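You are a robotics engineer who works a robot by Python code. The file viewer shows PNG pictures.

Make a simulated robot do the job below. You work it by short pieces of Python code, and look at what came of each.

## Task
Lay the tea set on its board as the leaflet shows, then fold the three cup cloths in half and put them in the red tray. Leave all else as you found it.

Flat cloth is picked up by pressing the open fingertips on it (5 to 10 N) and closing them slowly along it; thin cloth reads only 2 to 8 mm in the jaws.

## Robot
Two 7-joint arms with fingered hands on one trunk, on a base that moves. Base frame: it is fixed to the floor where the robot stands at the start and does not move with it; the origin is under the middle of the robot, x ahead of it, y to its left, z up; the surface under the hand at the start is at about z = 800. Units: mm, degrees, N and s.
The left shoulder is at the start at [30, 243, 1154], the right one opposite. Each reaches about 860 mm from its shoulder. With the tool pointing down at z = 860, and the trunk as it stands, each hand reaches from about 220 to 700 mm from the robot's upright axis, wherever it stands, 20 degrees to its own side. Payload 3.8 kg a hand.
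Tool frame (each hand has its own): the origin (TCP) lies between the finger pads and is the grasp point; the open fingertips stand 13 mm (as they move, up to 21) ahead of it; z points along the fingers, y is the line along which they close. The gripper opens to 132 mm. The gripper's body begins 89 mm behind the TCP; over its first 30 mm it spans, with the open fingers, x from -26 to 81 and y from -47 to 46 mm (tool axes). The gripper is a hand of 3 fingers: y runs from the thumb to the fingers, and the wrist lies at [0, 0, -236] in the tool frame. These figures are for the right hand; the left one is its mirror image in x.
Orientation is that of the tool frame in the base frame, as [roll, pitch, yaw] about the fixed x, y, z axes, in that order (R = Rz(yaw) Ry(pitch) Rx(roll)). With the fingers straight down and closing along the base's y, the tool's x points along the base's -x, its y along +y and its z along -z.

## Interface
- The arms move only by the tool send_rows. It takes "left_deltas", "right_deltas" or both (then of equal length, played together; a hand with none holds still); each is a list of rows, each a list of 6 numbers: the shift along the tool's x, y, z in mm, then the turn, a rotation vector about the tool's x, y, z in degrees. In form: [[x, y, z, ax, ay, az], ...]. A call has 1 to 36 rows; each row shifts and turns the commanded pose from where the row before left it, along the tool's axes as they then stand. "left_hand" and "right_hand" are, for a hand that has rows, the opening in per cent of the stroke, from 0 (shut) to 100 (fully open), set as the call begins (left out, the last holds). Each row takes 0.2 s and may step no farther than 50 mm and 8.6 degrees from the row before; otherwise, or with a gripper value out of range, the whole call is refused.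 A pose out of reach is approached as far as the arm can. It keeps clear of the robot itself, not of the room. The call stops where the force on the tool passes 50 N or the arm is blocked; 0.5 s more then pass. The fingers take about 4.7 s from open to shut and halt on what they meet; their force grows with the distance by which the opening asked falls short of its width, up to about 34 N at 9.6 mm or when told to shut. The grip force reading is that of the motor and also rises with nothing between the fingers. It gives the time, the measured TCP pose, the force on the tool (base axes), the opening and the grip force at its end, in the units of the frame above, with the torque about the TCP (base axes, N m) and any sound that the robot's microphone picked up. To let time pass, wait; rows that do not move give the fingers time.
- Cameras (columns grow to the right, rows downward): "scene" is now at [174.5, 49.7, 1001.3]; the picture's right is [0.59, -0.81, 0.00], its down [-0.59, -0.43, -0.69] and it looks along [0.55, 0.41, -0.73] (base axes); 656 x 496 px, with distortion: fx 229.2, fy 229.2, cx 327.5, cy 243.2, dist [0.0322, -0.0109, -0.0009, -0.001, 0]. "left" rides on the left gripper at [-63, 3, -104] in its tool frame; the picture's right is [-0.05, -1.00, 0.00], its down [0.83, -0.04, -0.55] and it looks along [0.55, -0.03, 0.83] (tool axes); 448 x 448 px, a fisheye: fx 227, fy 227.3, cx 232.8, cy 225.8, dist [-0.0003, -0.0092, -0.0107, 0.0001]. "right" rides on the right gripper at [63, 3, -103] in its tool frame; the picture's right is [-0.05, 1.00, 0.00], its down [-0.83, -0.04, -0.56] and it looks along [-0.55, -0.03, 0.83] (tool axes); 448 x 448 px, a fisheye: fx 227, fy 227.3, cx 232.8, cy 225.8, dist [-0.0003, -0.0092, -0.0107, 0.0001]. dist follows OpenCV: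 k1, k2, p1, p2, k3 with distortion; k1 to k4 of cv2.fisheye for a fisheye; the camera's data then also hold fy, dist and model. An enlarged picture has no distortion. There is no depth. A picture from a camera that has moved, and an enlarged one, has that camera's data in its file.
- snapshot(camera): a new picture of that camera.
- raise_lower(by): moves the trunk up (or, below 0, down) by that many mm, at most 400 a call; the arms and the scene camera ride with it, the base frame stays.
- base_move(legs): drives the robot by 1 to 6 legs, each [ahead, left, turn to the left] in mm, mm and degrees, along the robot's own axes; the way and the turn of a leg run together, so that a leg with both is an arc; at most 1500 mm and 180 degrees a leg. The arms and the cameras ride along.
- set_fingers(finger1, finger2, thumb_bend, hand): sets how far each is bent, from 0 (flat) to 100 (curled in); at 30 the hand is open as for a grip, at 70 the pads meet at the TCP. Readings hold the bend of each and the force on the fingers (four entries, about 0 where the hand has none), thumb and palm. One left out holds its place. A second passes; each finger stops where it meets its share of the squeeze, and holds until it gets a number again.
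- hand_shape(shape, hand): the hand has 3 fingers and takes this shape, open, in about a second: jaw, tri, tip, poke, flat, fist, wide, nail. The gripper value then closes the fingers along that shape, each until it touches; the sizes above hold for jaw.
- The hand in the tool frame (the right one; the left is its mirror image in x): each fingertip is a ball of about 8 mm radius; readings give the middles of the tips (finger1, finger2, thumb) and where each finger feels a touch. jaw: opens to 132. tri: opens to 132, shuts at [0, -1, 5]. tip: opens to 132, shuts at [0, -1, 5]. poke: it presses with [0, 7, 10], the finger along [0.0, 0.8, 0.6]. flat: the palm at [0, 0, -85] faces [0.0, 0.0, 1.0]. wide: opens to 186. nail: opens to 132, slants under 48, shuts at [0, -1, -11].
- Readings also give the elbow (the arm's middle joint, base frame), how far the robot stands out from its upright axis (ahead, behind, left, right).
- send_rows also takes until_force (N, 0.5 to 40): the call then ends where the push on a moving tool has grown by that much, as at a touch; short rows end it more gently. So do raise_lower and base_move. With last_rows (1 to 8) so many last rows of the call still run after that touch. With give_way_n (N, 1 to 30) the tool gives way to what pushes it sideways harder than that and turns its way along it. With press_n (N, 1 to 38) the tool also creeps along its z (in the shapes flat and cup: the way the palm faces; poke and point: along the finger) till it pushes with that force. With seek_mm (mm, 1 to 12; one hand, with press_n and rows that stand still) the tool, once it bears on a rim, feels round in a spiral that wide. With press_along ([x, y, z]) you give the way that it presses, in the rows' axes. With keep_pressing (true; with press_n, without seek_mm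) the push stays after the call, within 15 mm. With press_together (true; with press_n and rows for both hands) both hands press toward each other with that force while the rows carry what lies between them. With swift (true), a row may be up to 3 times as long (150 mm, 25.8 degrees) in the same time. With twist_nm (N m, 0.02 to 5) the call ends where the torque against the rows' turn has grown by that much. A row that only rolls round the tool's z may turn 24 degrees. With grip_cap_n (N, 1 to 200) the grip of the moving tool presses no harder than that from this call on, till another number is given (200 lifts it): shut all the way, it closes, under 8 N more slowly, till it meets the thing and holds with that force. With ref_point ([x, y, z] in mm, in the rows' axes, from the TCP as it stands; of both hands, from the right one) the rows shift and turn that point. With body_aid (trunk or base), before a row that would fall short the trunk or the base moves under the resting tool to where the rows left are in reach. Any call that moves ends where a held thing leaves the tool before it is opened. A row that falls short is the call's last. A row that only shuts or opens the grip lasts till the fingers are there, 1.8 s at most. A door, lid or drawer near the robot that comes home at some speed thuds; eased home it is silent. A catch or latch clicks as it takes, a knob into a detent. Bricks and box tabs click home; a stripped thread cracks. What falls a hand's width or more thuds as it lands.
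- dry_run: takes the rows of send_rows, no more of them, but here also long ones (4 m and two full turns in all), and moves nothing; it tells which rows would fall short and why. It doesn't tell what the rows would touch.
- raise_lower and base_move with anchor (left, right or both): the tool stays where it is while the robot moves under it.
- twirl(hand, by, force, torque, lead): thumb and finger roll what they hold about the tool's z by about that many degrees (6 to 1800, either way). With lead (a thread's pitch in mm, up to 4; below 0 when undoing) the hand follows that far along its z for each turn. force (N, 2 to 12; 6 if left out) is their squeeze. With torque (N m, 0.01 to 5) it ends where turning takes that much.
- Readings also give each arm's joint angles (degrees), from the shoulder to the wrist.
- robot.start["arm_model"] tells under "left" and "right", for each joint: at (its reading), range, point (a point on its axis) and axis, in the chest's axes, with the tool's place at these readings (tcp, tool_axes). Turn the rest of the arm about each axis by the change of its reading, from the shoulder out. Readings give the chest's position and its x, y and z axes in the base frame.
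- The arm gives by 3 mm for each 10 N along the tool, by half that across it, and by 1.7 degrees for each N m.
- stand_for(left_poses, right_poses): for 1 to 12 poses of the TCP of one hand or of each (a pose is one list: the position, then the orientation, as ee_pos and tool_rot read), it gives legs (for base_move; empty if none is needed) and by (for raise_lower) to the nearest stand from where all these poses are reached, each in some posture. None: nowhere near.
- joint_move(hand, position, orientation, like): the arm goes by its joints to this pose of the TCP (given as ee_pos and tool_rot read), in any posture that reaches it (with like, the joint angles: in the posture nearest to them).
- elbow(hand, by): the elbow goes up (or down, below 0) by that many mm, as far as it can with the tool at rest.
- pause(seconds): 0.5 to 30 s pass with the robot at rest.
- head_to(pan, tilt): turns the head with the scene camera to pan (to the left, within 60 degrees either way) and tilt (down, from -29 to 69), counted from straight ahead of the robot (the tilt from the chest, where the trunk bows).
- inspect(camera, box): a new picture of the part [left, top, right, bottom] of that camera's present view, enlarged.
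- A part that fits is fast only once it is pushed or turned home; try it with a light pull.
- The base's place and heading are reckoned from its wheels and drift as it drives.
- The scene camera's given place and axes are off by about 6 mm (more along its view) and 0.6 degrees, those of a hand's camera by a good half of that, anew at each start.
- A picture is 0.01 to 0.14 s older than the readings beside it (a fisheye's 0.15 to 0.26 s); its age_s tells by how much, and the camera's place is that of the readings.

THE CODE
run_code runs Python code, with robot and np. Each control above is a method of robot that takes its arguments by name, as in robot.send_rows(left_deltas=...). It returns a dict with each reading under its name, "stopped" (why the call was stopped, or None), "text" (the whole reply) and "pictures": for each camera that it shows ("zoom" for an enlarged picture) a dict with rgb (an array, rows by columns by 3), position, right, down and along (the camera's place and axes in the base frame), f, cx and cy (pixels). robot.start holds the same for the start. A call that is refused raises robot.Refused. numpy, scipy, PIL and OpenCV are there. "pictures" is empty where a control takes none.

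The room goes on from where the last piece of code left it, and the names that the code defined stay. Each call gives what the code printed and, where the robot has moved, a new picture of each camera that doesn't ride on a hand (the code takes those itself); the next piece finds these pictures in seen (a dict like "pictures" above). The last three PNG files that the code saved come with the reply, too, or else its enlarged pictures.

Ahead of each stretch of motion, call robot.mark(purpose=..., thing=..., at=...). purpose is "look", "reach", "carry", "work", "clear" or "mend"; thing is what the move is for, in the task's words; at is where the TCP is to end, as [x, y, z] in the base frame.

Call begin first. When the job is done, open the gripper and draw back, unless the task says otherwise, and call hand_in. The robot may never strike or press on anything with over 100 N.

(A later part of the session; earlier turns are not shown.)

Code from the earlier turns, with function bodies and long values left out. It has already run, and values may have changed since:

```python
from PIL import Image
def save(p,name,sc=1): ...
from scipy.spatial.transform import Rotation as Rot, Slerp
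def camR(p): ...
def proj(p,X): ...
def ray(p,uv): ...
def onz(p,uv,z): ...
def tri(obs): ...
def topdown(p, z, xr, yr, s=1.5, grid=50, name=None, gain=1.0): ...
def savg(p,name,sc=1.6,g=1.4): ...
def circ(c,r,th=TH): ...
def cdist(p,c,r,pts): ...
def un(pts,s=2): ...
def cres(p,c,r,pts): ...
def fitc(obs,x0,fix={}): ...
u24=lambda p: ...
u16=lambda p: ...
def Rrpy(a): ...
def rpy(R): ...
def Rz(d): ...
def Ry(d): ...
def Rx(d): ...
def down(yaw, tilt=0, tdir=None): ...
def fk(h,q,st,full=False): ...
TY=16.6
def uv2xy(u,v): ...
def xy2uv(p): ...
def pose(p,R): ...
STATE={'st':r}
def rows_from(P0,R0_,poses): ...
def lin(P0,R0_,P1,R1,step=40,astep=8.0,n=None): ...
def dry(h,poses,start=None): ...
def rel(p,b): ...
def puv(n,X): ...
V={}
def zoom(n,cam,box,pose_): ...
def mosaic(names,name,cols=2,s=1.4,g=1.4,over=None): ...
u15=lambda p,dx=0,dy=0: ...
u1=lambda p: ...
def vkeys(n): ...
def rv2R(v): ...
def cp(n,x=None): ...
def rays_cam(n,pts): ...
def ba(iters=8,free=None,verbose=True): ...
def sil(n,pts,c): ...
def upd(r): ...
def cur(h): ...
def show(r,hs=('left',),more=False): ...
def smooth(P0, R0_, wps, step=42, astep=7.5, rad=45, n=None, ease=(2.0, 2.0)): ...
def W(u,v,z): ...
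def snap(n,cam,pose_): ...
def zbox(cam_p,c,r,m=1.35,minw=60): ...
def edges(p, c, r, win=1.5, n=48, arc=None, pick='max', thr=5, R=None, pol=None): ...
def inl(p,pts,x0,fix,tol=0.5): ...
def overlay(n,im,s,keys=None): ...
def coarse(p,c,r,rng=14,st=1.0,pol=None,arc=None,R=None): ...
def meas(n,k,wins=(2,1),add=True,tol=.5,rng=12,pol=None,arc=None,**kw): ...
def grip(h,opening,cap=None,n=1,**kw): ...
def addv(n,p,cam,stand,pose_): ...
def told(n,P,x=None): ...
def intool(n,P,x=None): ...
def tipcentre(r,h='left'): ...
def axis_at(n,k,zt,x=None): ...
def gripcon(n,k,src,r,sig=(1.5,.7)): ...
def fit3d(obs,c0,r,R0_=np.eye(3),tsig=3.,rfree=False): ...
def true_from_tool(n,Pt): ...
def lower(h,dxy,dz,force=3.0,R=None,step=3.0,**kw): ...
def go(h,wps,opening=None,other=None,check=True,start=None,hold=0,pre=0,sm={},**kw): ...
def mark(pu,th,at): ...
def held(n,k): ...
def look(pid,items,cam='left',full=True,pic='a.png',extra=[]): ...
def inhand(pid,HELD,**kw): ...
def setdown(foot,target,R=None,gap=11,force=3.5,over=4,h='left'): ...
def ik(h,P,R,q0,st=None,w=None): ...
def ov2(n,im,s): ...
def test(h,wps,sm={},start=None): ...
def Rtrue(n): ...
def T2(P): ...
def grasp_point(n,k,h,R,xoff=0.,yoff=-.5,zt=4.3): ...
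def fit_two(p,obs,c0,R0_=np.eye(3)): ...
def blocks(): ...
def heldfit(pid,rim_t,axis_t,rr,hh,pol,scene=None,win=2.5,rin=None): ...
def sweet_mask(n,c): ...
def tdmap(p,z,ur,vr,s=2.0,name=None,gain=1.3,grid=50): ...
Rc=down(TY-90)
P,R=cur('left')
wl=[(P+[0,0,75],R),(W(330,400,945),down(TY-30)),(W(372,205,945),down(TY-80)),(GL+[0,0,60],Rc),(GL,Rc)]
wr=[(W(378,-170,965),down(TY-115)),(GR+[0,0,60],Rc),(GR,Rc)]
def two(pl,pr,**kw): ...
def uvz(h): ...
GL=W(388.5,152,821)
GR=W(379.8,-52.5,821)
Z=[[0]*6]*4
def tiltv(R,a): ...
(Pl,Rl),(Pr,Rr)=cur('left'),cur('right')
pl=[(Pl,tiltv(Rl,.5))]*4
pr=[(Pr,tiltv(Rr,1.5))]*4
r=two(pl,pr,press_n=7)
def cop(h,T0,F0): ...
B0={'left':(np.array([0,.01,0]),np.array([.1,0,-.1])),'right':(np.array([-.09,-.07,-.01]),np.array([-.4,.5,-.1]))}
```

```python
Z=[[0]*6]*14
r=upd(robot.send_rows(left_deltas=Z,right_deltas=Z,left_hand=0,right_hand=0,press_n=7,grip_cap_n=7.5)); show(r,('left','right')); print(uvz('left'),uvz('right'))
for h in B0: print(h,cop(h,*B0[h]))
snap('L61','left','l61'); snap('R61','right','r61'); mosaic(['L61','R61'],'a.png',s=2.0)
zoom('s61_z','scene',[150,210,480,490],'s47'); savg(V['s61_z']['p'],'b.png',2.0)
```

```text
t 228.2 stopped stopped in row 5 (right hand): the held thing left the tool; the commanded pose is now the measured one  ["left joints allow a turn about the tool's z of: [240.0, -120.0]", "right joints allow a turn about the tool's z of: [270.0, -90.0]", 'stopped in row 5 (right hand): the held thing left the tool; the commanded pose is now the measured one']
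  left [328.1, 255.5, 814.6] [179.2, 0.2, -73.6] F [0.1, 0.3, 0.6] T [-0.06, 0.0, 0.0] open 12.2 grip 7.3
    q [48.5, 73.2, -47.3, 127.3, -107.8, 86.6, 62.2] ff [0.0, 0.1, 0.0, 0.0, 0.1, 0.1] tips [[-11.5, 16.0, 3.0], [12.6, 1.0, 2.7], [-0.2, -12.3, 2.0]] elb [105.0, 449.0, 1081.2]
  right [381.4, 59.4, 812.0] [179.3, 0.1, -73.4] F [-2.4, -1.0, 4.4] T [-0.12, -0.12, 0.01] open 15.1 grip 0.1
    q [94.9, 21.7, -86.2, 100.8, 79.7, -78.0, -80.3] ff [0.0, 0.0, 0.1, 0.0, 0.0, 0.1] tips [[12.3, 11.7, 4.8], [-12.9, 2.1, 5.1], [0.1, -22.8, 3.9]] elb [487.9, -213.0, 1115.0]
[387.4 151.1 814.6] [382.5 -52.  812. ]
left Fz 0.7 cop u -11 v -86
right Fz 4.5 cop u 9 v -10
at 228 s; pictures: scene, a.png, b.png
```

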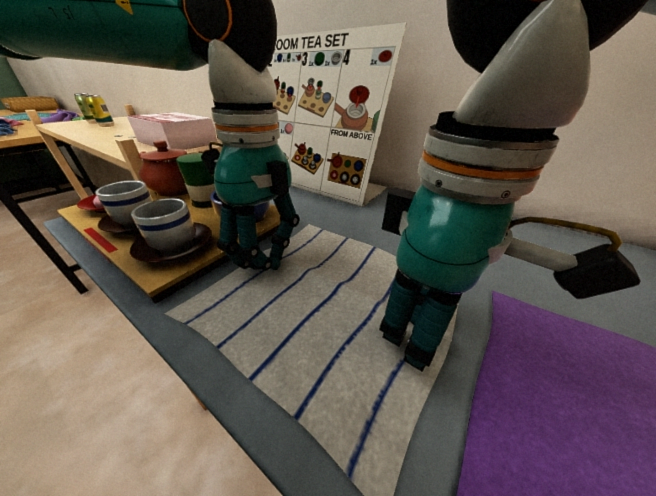

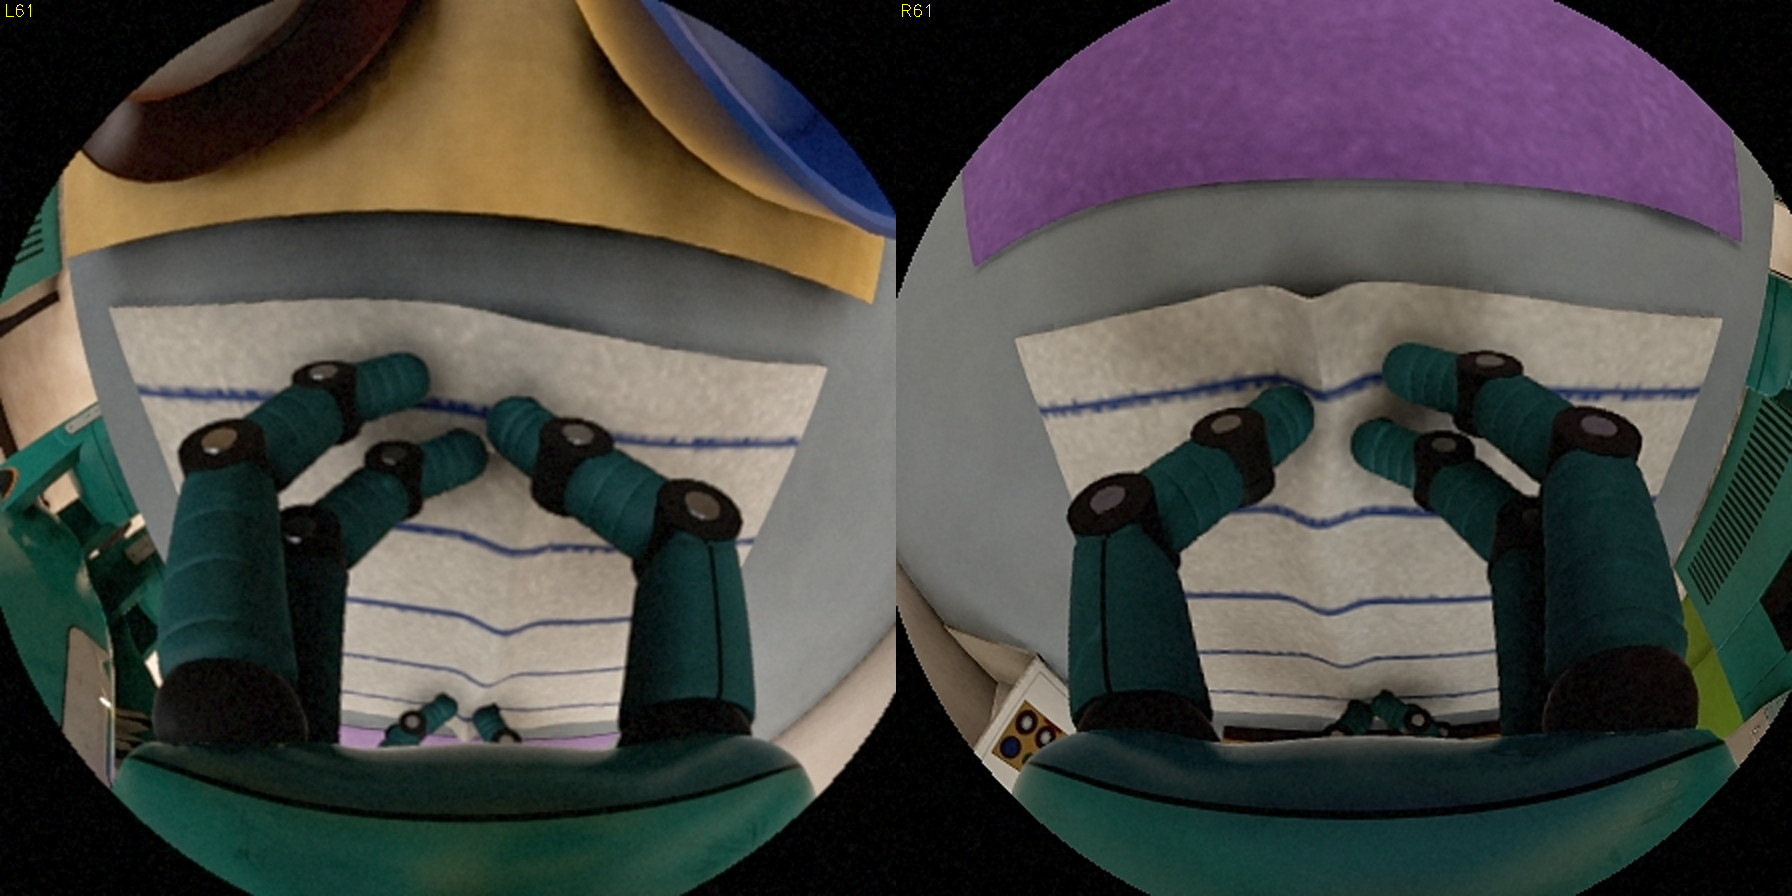

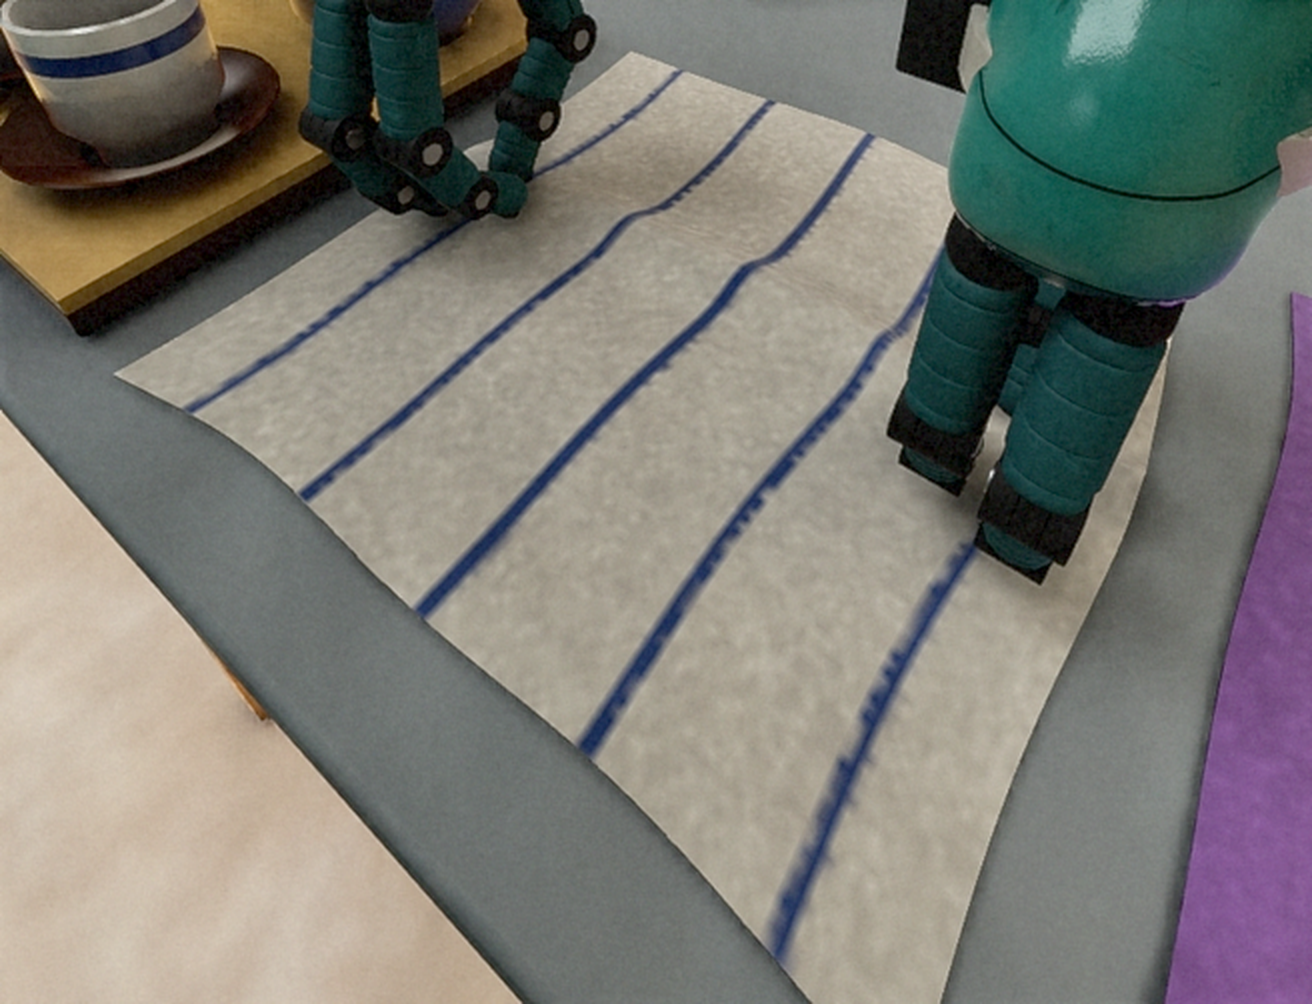

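```python
print(STATE['st']['text'])
zoom('s61_a','scene',[215,225,295,285],'s47'); zoom('s61_b','scene',[370,310,450,380],'s47')
mosaic(['s61_a','s61_b'],'a.png',s=1.4,g=1.9)
zoom('l61_a','left',[150,150,320,280],'l61'); zoom('r61_a','right',[140,150,330,280],'r61')
zoom('l61_b','left',[195,330,275,390],'l61'); zoom('r61_b','right',[205,325,285,385],'r61')
mosaic(['l61_a','r61_a','l61_b','r61_b'],'b.png',s=1.9,g=1.9)
```

```text
time: 228.2
left_ee_pos: [328.1, 255.5, 814.6]
left_tool_rot: [179.2, 0.2, -73.6]
left_force: [0.1, 0.3, 0.6]
left_mean force: [-4.52, 0.18, 6.9]
left_torque: [-0.06, 0.0, 0.0]
left_opening: 12.2
left_grasp_force: 7.3
left_shape: jaw
left_bend: [66.0, 73.0, 66.0]
left_finger forces: [0.0, 0.1, 0.0, 0.0, 0.1, 0.1]
left_fingertips: [[-11.5, 16.0, 3.0], [12.6, 1.0, 2.7], [-0.2, -12.3, 2.0]]
left_joint angles: [48.5, 73.2, -47.3, 127.3, -107.8, 86.6, 62.2]
left_elbow: [105.0, 449.0, 1081.2]
right_ee_pos: [381.4, 59.4, 812.0]
right_tool_rot: [179.3, 0.1, -73.4]
right_force: [-2.4, -1.0, 4.4]
right_mean force: [3.09, 1.09, 6.21]
right_torque: [-0.12, -0.12, 0.01]
right_opening: 15.1
right_grasp_force: 0.1
right_shape: jaw
right_bend: [68.0, 72.0, 61.0]
right_finger forces: [0.0, 0.0, 0.1, 0.0, 0.0, 0.1]
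right_fingertips: [[12.3, 11.7, 4.8], [-12.9, 2.1, 5.1], [0.1, -22.8, 3.9]]
right_joint angles: [94.9, 21.7, -86.2, 100.8, 79.7, -78.0, -80.3]
right_elbow: [487.9, -213.0, 1115.0]
left joints allow a turn about the tool's z of: [240.0, -120.0]
right joints allow a turn about the tool's z of: [270.0, -90.0]
trunk travel left (down, up): [-453.0, 28.0]
robot x, y, heading: [69.8, -103.7, 16.6]
stands out: [430.0, 280.0, 590.0, 310.0]
chest position: [75.7, -100.9, 1158.2]
chest axes: [[0.929, 0.2736, -0.2491], [-0.2824, 0.9593, 0.0001], [0.239, 0.0702, 0.9685]]
head pan, tilt: [35.0, 35.0]
stopped in row 5 (right hand): the held thing left the tool; the commanded pose is now the measured one
at 228 s; pictures: a.png, b.png
```

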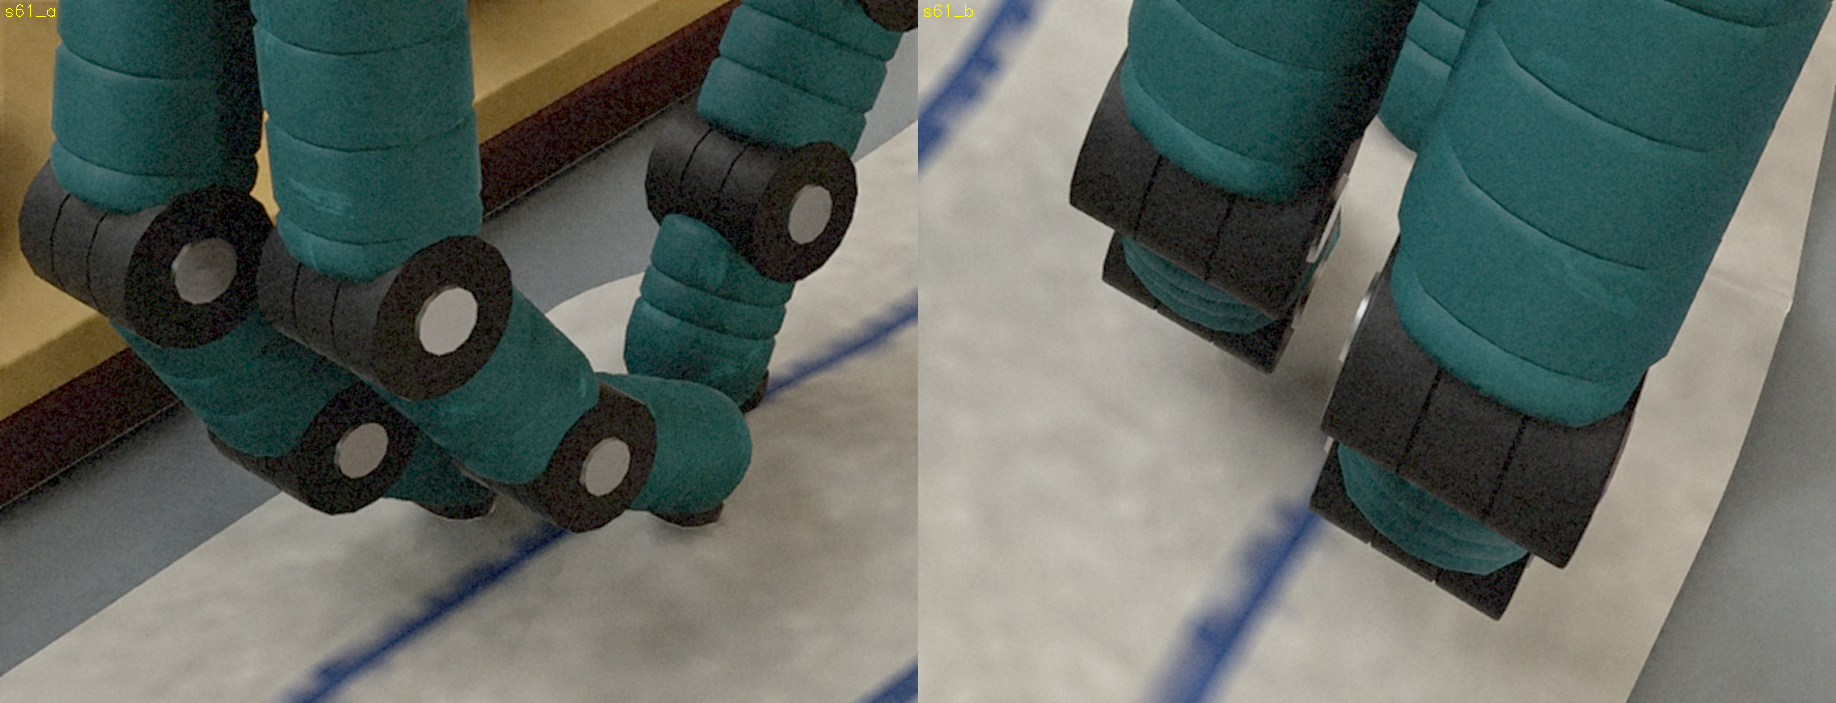

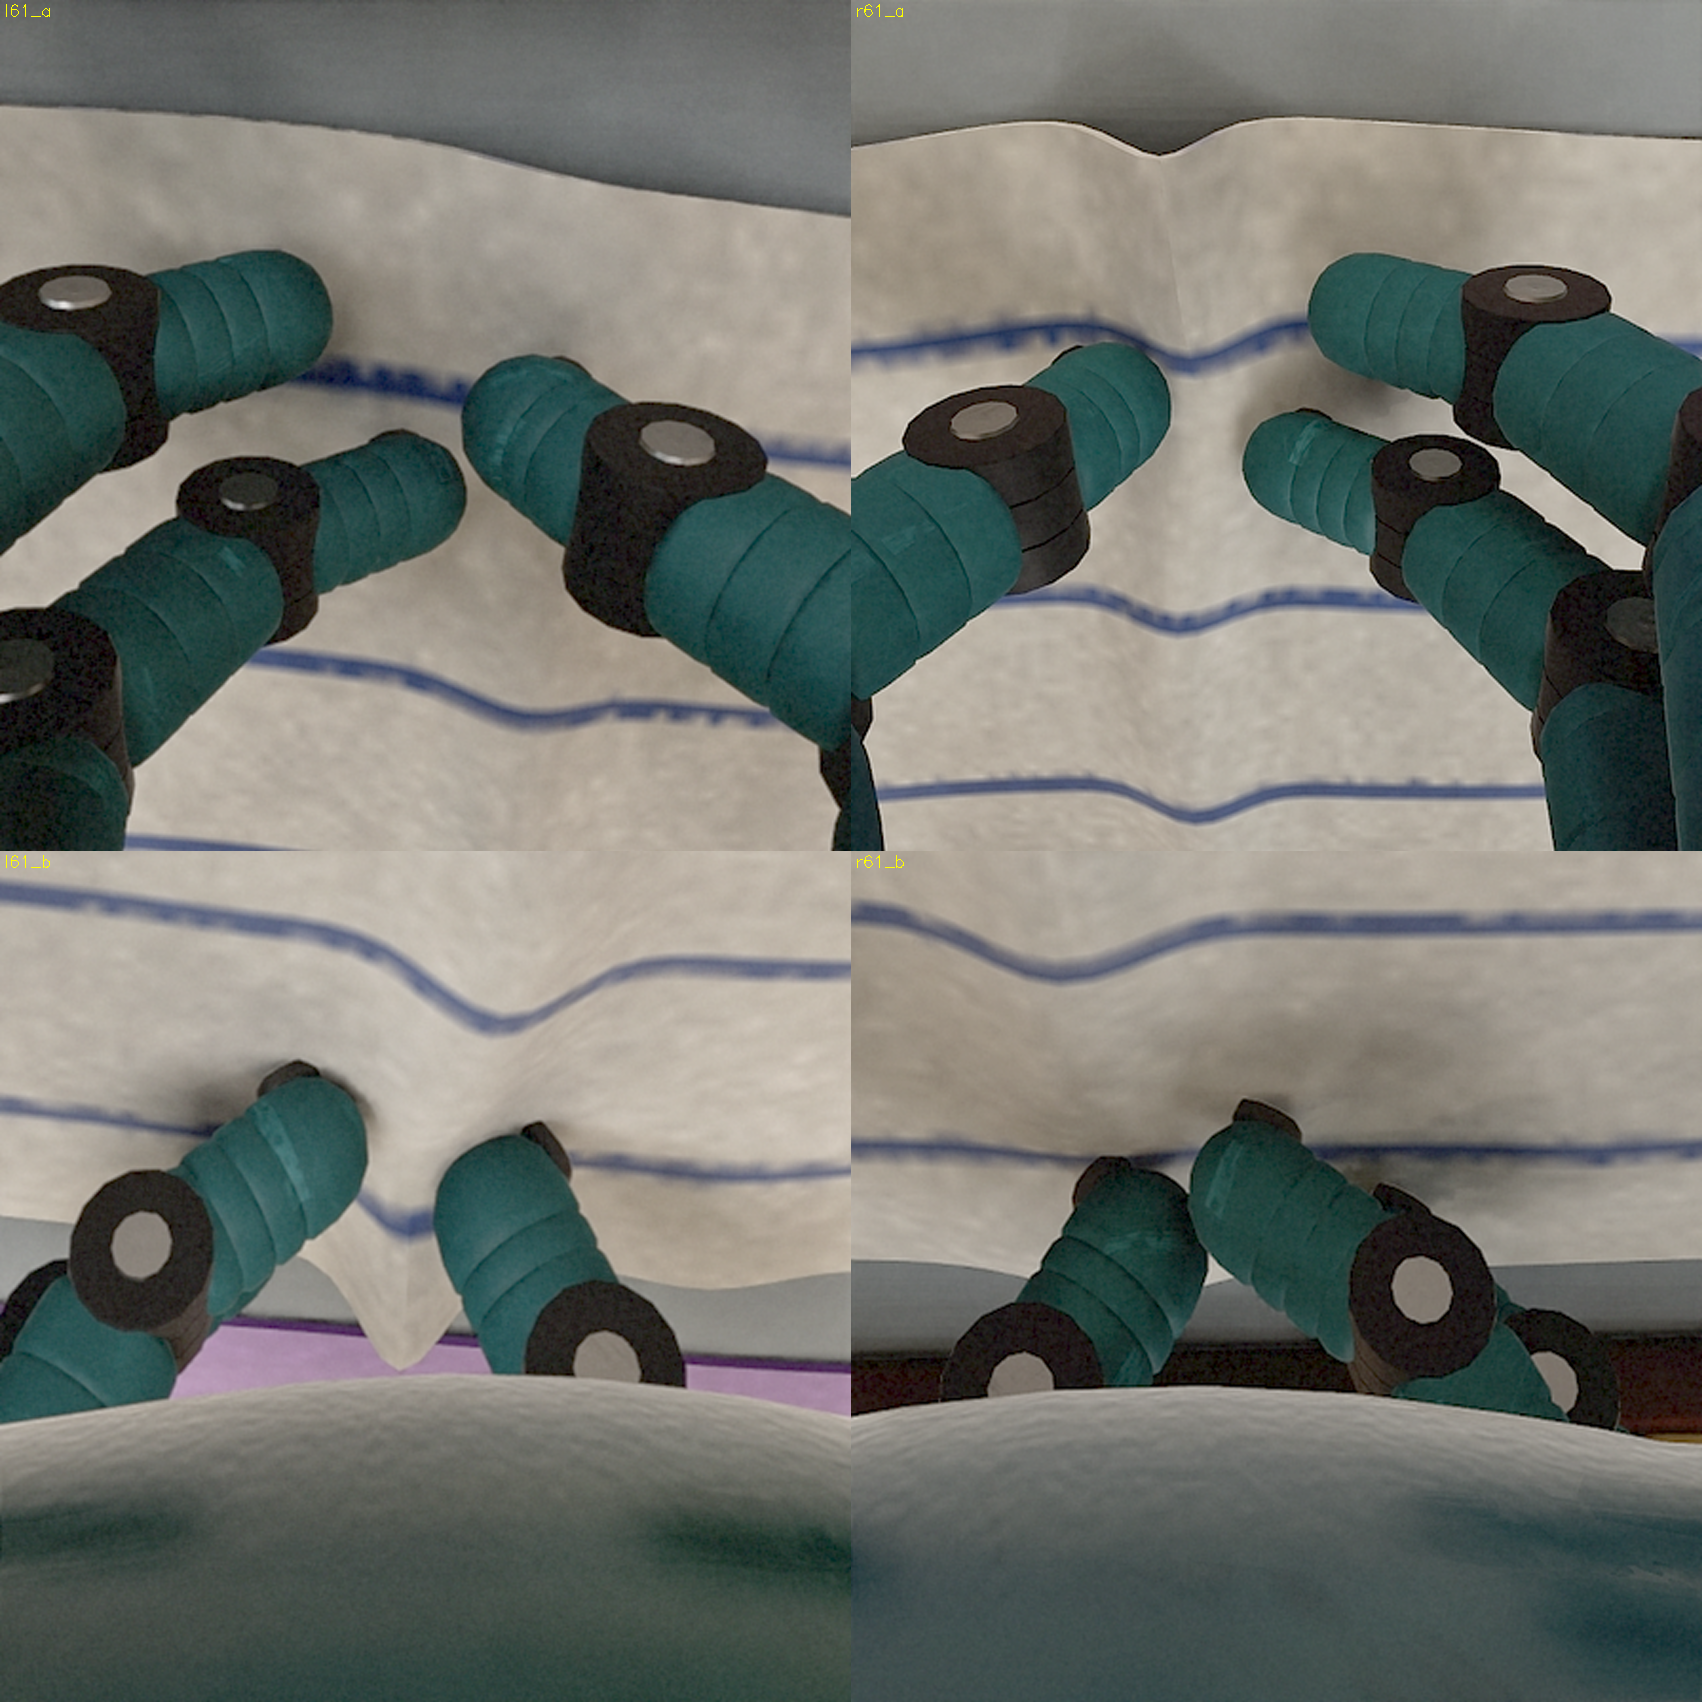

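```python
(Pl,Rl),(Pr,Rr)=cur('left'),cur('right')
Rl0=tiltv(Rc,.4); Rr0=tiltv(Rc,1.0)
mark('mend','striped cup cloth',np.r_[GL[:2],823])
pl=[(np.r_[GL[:2],z],Rl0) for z in [819,823]+[823]*9]; pr=[(np.r_[GR[:2],z-3],Rr0) for z in [819,823]+[823]*9]
r=two(pl,pr,left_hand=78/1.32,right_hand=78/1.32,grip_cap_n=200); print(uvz('left'),uvz('right'))
def maps(n,name='b.png',ur=(220,560),vl=(-20,230),vr=(-130,120),z=800.5,s=2.8,raw=True):
    snap('L%d'%n,'left','l%d'%n); snap('R%d'%n,'right','r%d'%n)
    if raw: mosaic(['L%d'%n,'R%d'%n],'a.png',s=2.0)
    a=tdmap(cp('L%d'%n),z,ur,vl,s=s); b=tdmap(cp('R%d'%n),z,ur,vr,s=s)
    Image.fromarray(np.hstack([a,b])).save(name)
maps(62)
```

```text
t 230.6 stopped None  ["left joints allow a turn about the tool's z of: [240.0, -120.0]", "right joints allow a turn about the tool's z of: [270.0, -90.0]"]
  left [329.1, 256.8, 822.5] [179.5, -0.2, -73.6] F [0.3, 0.5, -0.1] T [-0.09, 0.04, -0.01] open 76.3 grip 0.1
    q [48.7, 74.1, -46.3, 127.8, -106.7, 86.5, 62.0] ff [0.1, 0.0, 0.0, 0.0, 0.0, 0.1] tips [[-12.6, 46.2, 4.9], [11.9, 47.1, 4.6], [0.0, -47.8, 4.2]] elb [103.9, 451.1, 1086.2]
  right [379.9, 58.0, 818.6] [178.9, -0.2, -73.4] F [-0.3, 0.4, -0.5] T [-0.07, -0.05, -0.01] open 79.9 grip 0.0
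    q [95.4, 22.0, -85.7, 101.2, 80.7, -78.7, -80.2] ff [0.0, 0.0, 0.1, 0.1, 0.0, 0.0] tips [[12.2, 46.8, 5.3], [-11.6, 46.5, 5.0], [0.4, -48.2, 3.7]] elb [488.1, -213.0, 1118.0]
[388.7 152.1 822.5] [380.6 -53.  818.6]
at 231 s; pictures: scene, a.png, b.png
```

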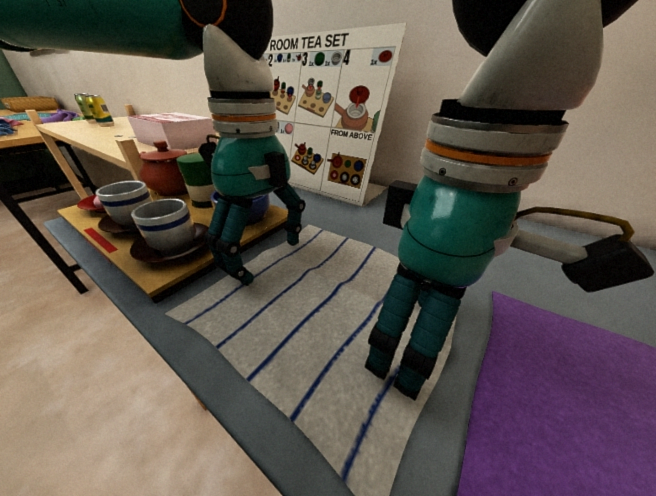

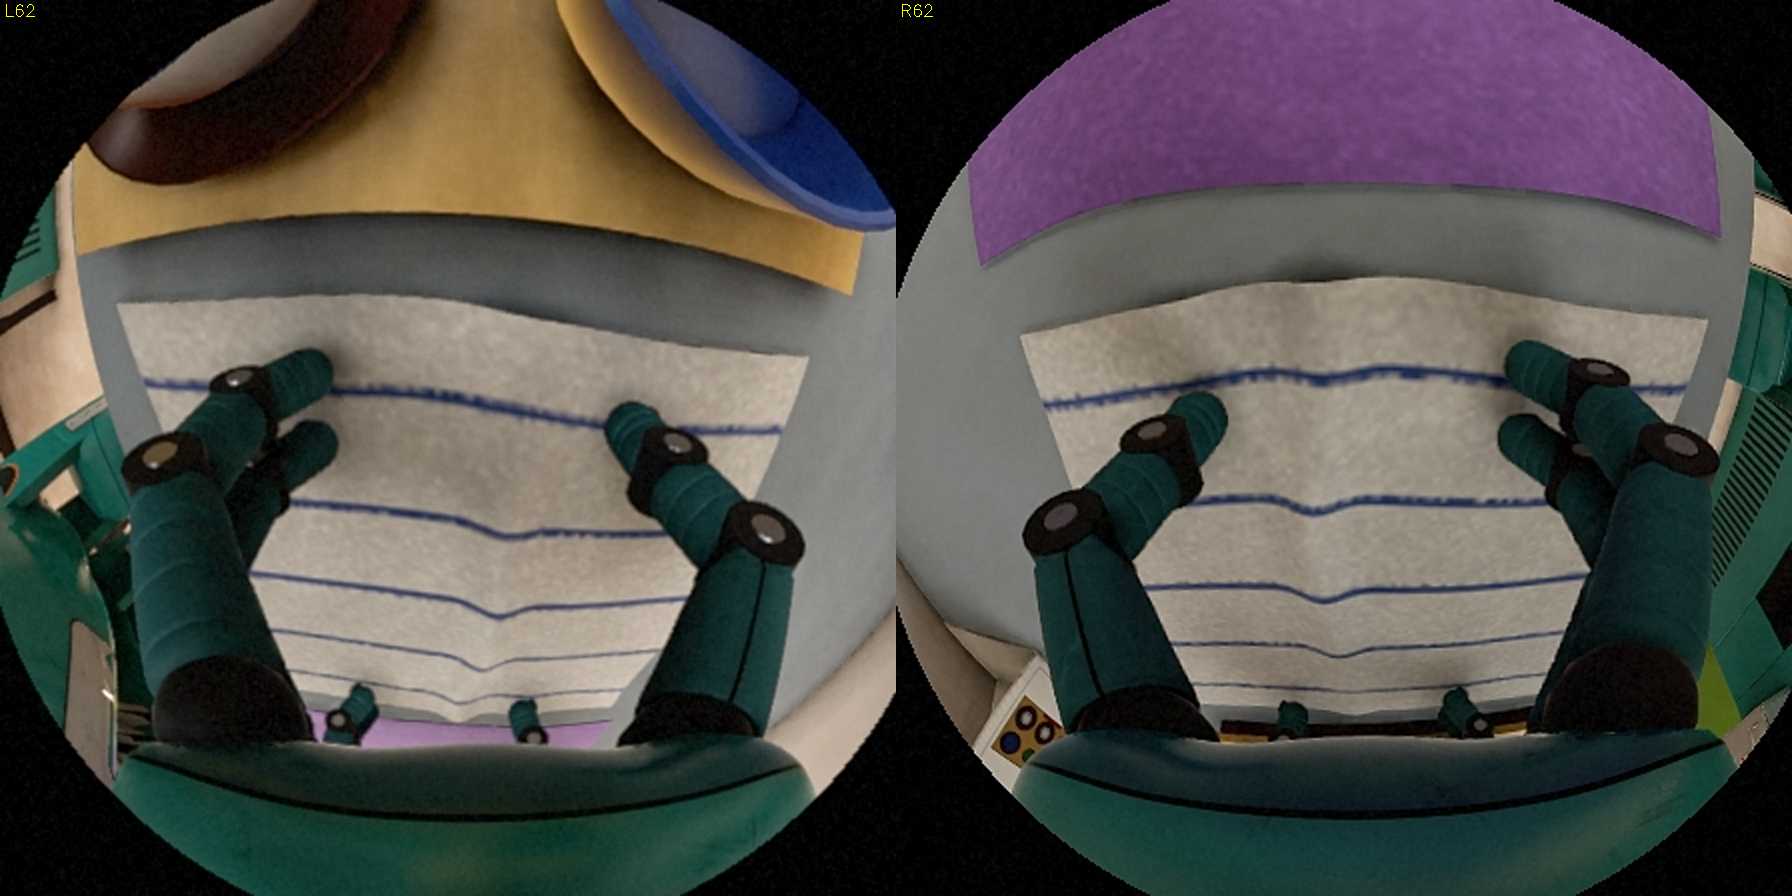

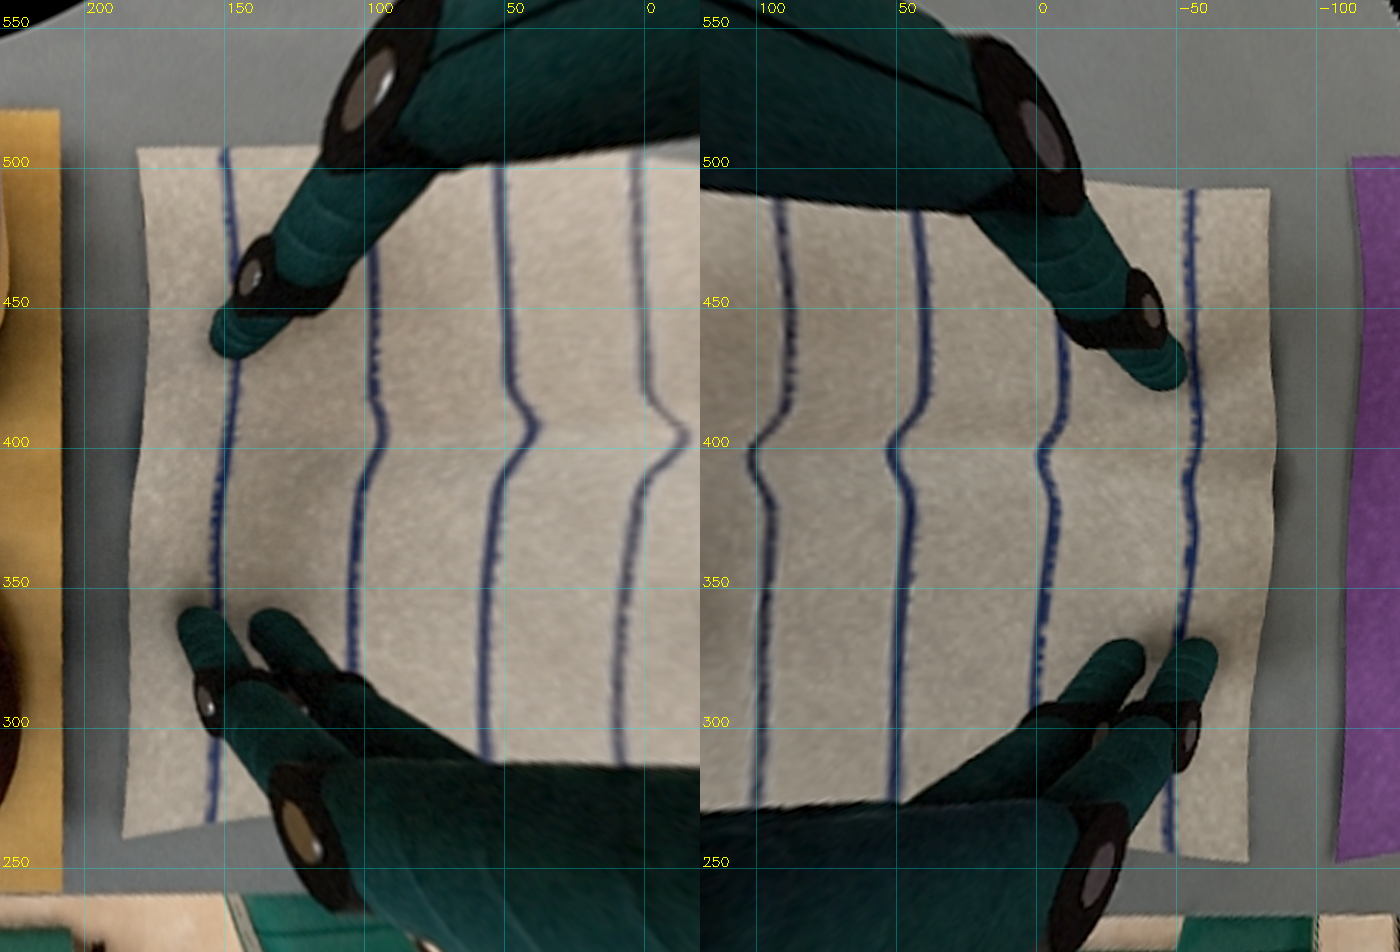

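```python
s=STATE['st']; B0={h:(np.array(s[h+'_torque']),np.array(s[h+'_force'])) for h in ('left','right')}
GL=W(386.5,152,817); GR=W(377,-52.5,813.5)
mark('work','striped cup cloth',np.r_[GL[:2],815])
r=two([(GL,Rl0)]*5,[(GR,Rr0)]*5,press_n=9); print(uvz('left'),uvz('right'))
for h in B0: print(h,cop(h,*B0[h]))
```

```text
t 231.8 stopped None  ["left joints allow a turn about the tool's z of: [240.0, -120.0]", "right joints allow a turn about the tool's z of: [270.0, -90.0]"]
  left [327.1, 256.3, 814.7] [179.4, 0.5, -73.4] F [0.8, 3.6, 10.8] T [-0.08, 0.28, -0.08] open 77.0 grip 0.1
    q [48.2, 73.2, -47.2, 127.6, -108.3, 86.8, 62.6] ff [0.0, 0.0, 0.0, 0.0, 0.0, 0.0] tips [[-12.6, 46.2, 4.9], [11.9, 47.1, 4.6], [0.0, -47.8, 4.2]] elb [104.2, 449.0, 1081.0]
  right [376.4, 57.3, 811.2] [178.8, 0.1, -73.5] F [0.9, -0.3, 9.7] T [-0.24, 0.1, 0.0] open 79.2 grip 0.0
    q [94.5, 21.7, -86.1, 101.3, 79.7, -78.1, -79.8] ff [0.0, 0.2, 0.1, 0.0, 0.5, 0.1] tips [[12.2, 46.8, 5.3], [-11.6, 46.5, 5.0], [0.4, -48.2, 3.7]] elb [487.0, -212.9, 1113.0]
[386.7 152.2 814.7] [377.1 -52.6 811.2]
left Fz 10.9 cop u -21 v 7
right Fz 10.2 cop u -19 v -12
at 232 s; pictures: scene
```

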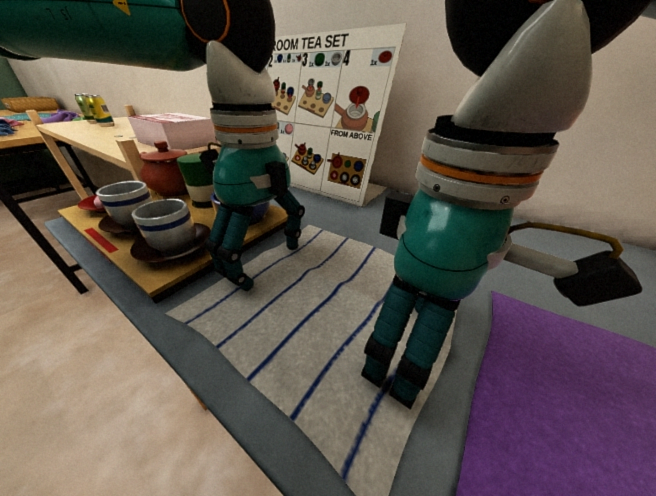

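```python
(Pl,Rl),(Pr,Rr)=cur('left'),cur('right')
a=.4; row=[0,0,0]+list((Rl.T@Rz(TY)@np.array([0,a,0])))
rows=[row]+[[0]*6]*6
r=upd(robot.send_rows(left_deltas=rows,right_deltas=rows,left_hand=44/1.32,right_hand=44/1.32,press_n=9)); show(r,('left','right')); print(uvz('left'),uvz('right'))
print(r['left_mean force'],r['right_mean force'])
for h in B0: print(h,cop(h,*B0[h]))
maps(63)
```

```text
t 233.4 stopped stopped in row 6 (left hand): the held thing left the tool; the commanded pose is now the measured one  ["left joints allow a turn about the tool's z of: [240.0, -120.0]", "right joints allow a turn about the tool's z of: [270.0, -90.0]", 'stopped in row 6 (left hand): the held thing left the tool; the commanded pose is now the measured one']
  left [329.0, 256.1, 815.0] [179.6, 0.3, -73.0] F [3.9, 0.4, 7.9] T [0.0, 0.19, -0.01] open 46.8 grip 0.0
    q [48.3, 73.1, -47.1, 127.5, -108.3, 86.7, 63.0] ff [0.1, 0.0, 0.0, 0.1, 0.6, 0.0] tips [[-11.6, 30.2, 4.7], [12.4, 31.8, 5.2], [0.4, -32.6, 3.9]] elb [104.9, 449.1, 1080.1]
  right [376.3, 57.5, 810.0] [178.7, 0.1, -73.4] F [-0.6, 1.0, 0.0] T [-0.1, -0.07, 0.01] open 17.6 grip 21.9
    q [94.4, 21.6, -86.2, 101.2, 79.7, -78.0, -79.9] ff [0.0, 0.0, 0.1, 0.0, 0.0, 0.1] tips [[12.1, 8.3, 0.2], [-12.0, 6.3, 1.1], [0.0, -6.8, -1.5]] elb [487.1, -213.0, 1112.0]
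[388.5 151.4 815. ] [377.  -52.4 810. ]
[-1.05, 0.04, 5.59] [-0.78, 0.18, 7.69]
left Fz 8.0 cop u -15 v 16
right Fz 0.5 cop u 21 v -69
at 234 s; pictures: scene, a.png, b.png
```

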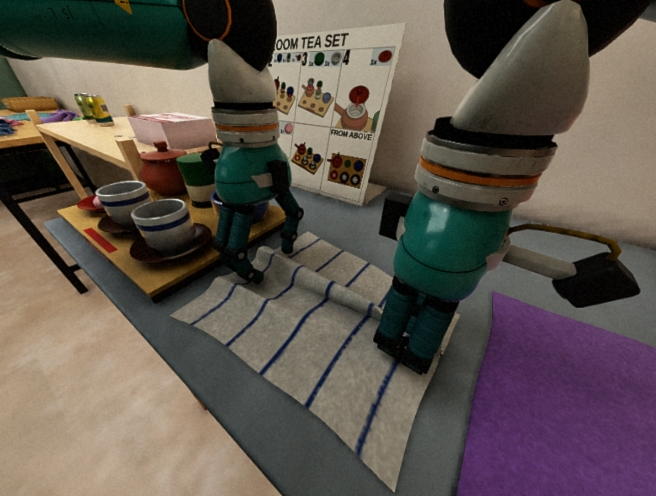

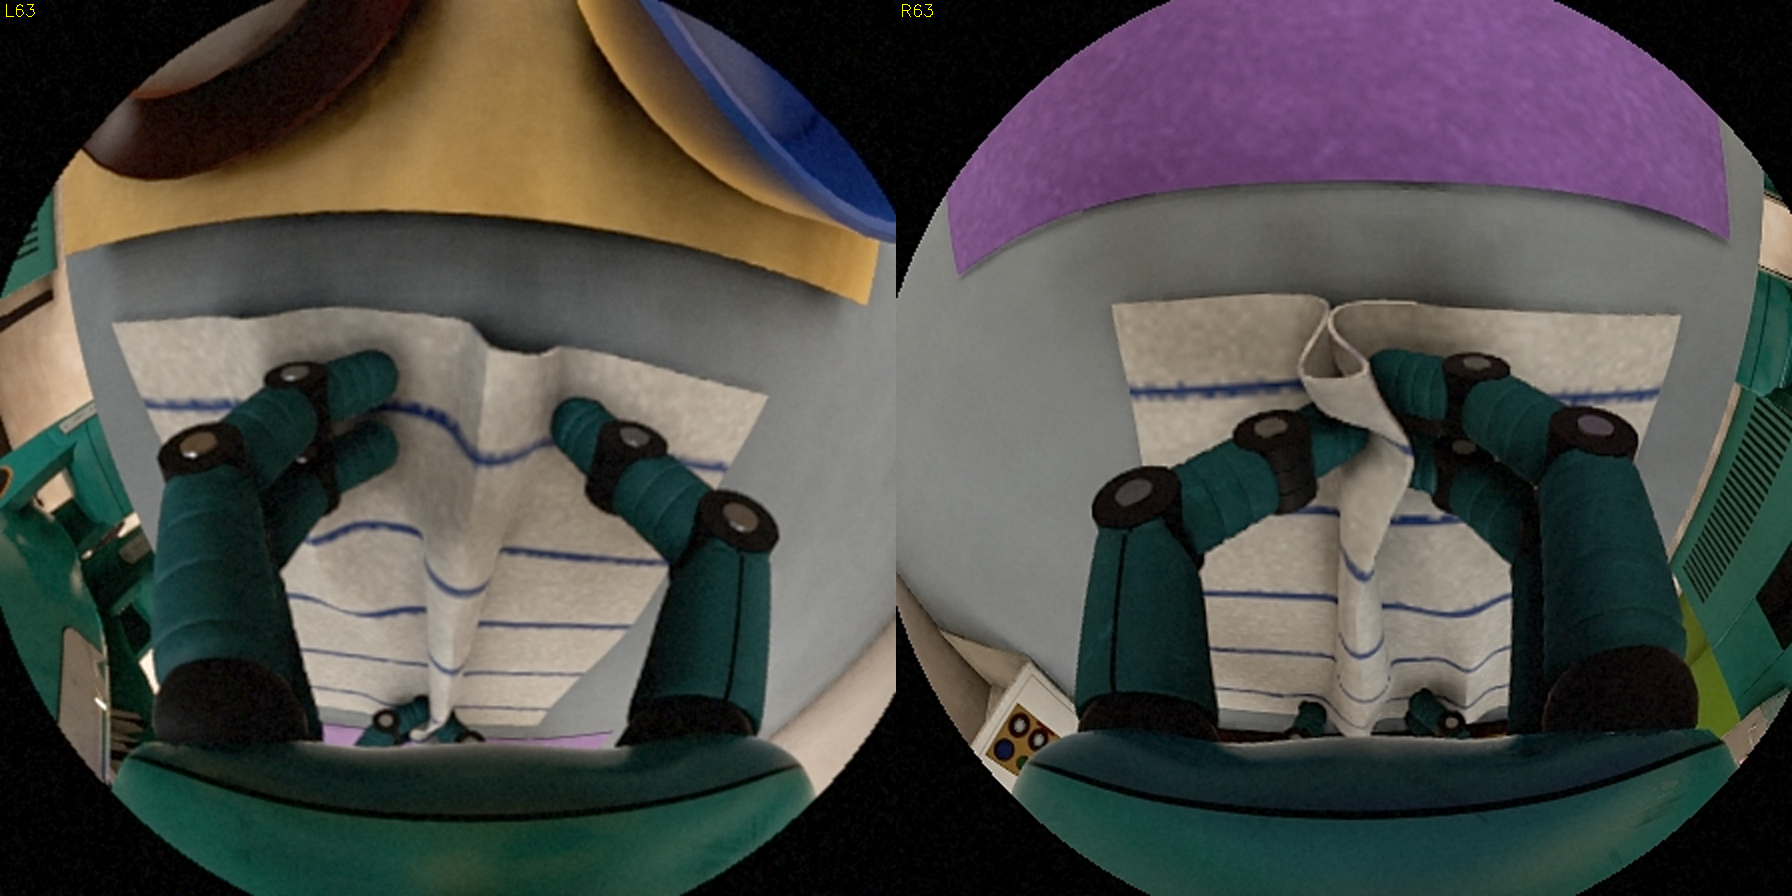

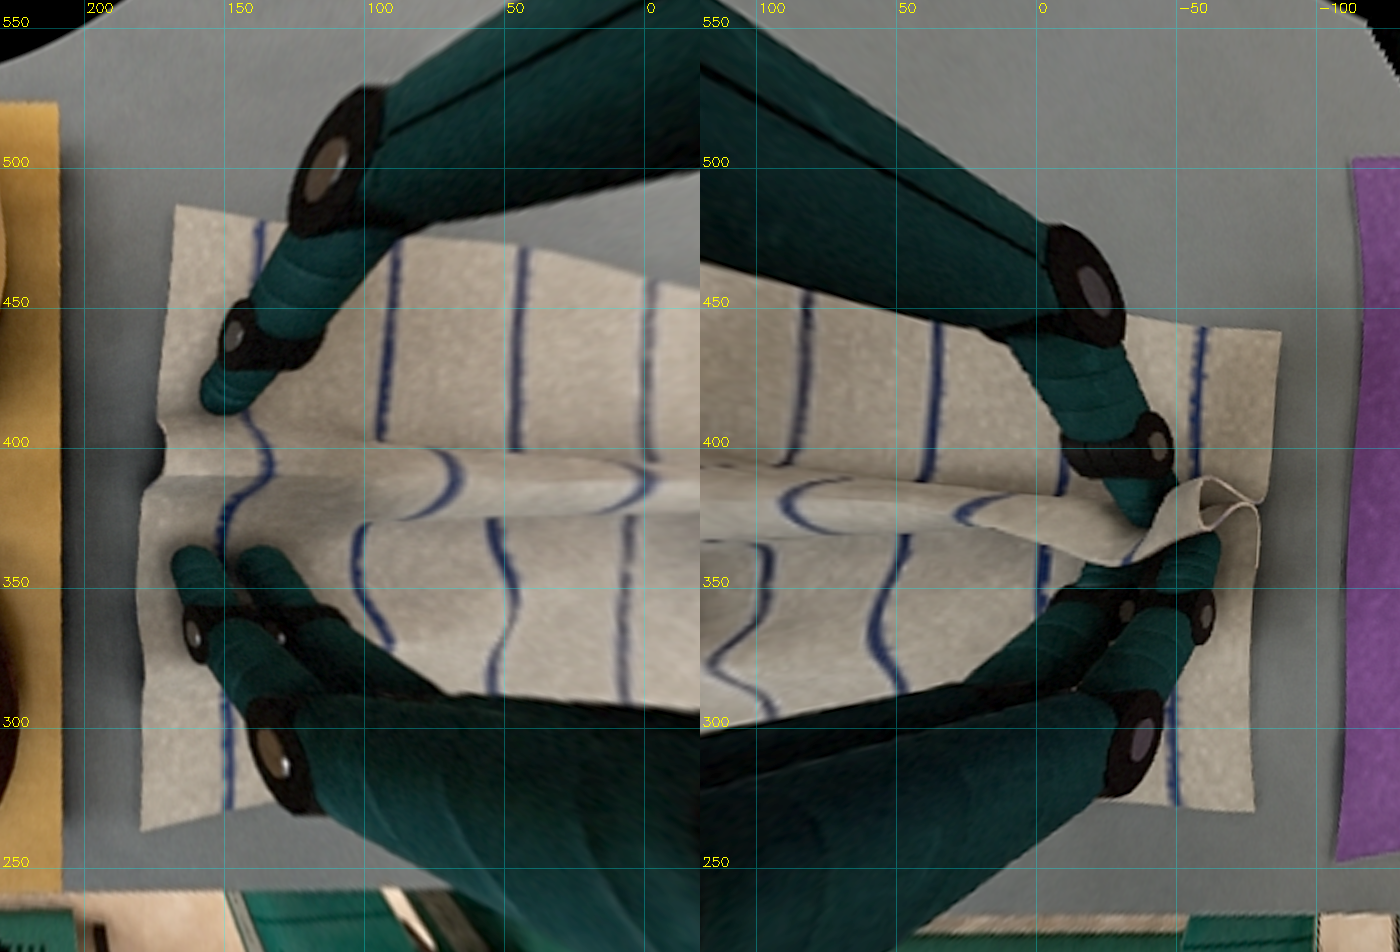

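```python
mark('mend','striped cup cloth',W(406,148,818))
Rt=tiltv(Rc,4.5)
def lin(h,P1,R1,n,lift=0,hold=0):
    P0,R0=cur(h); rv=Rot.from_matrix(R0.T@R1).as_rotvec(); o=[]
    for i in range(1,n+1):
        t=i/n; t=t*t*(3-2*t); o.append((P0+(P1-P0)*t+[0,0,lift*min(1,i/2.)*(1-t**3)],R0@Rot.from_rotvec(rv*t).as_matrix()))
    return o+[o[-1]]*hold
pl=lin('left',W(405,148,826),Rt,10,lift=10,hold=2); pr=lin('right',W(385,-54,821),Rt,10,lift=9,hold=2)
r=two(pl,pr,left_hand=90/1.32,right_hand=60/1.32); print(uvz('left'),uvz('right'))
maps(64)
```

```text
t 236.3 stopped None  ["left joints allow a turn about the tool's z of: [230.0, -120.0]", "right joints allow a turn about the tool's z of: [270.0, -80.0]"]
  left [343.7, 257.2, 822.5] [175.1, -0.2, -73.5] F [-0.1, 0.2, 0.1] T [-0.03, -0.03, 0.0] open 90.7 grip 0.0
    q [52.1, 70.4, -47.1, 121.2, -102.6, 90.3, 58.9] ff [0.1, 0.1, 0.0, 0.0, 0.0, 0.0] tips [[-11.6, 52.8, 5.3], [12.3, 53.4, 4.9], [-0.6, -54.2, 4.2]] elb [125.1, 444.1, 1077.0]
  right [383.5, 58.6, 821.1] [175.6, 0.0, -73.4] F [0.0, 0.3, -0.1] T [-0.05, -0.01, -0.01] open 59.8 grip 0.0
    q [94.6, 22.3, -84.1, 98.5, 84.2, -79.2, -84.2] ff [0.0, 0.0, 0.1, 0.0, 0.0, 0.0] tips [[12.2, 38.5, 4.9], [-11.8, 38.7, 5.0], [-0.3, -38.9, 4.3]] elb [489.0, -216.0, 1115.1]
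[402.9 148.3 822.5] [384.3 -53.4 821.1]
at 236 s; pictures: scene, a.png, b.png
```

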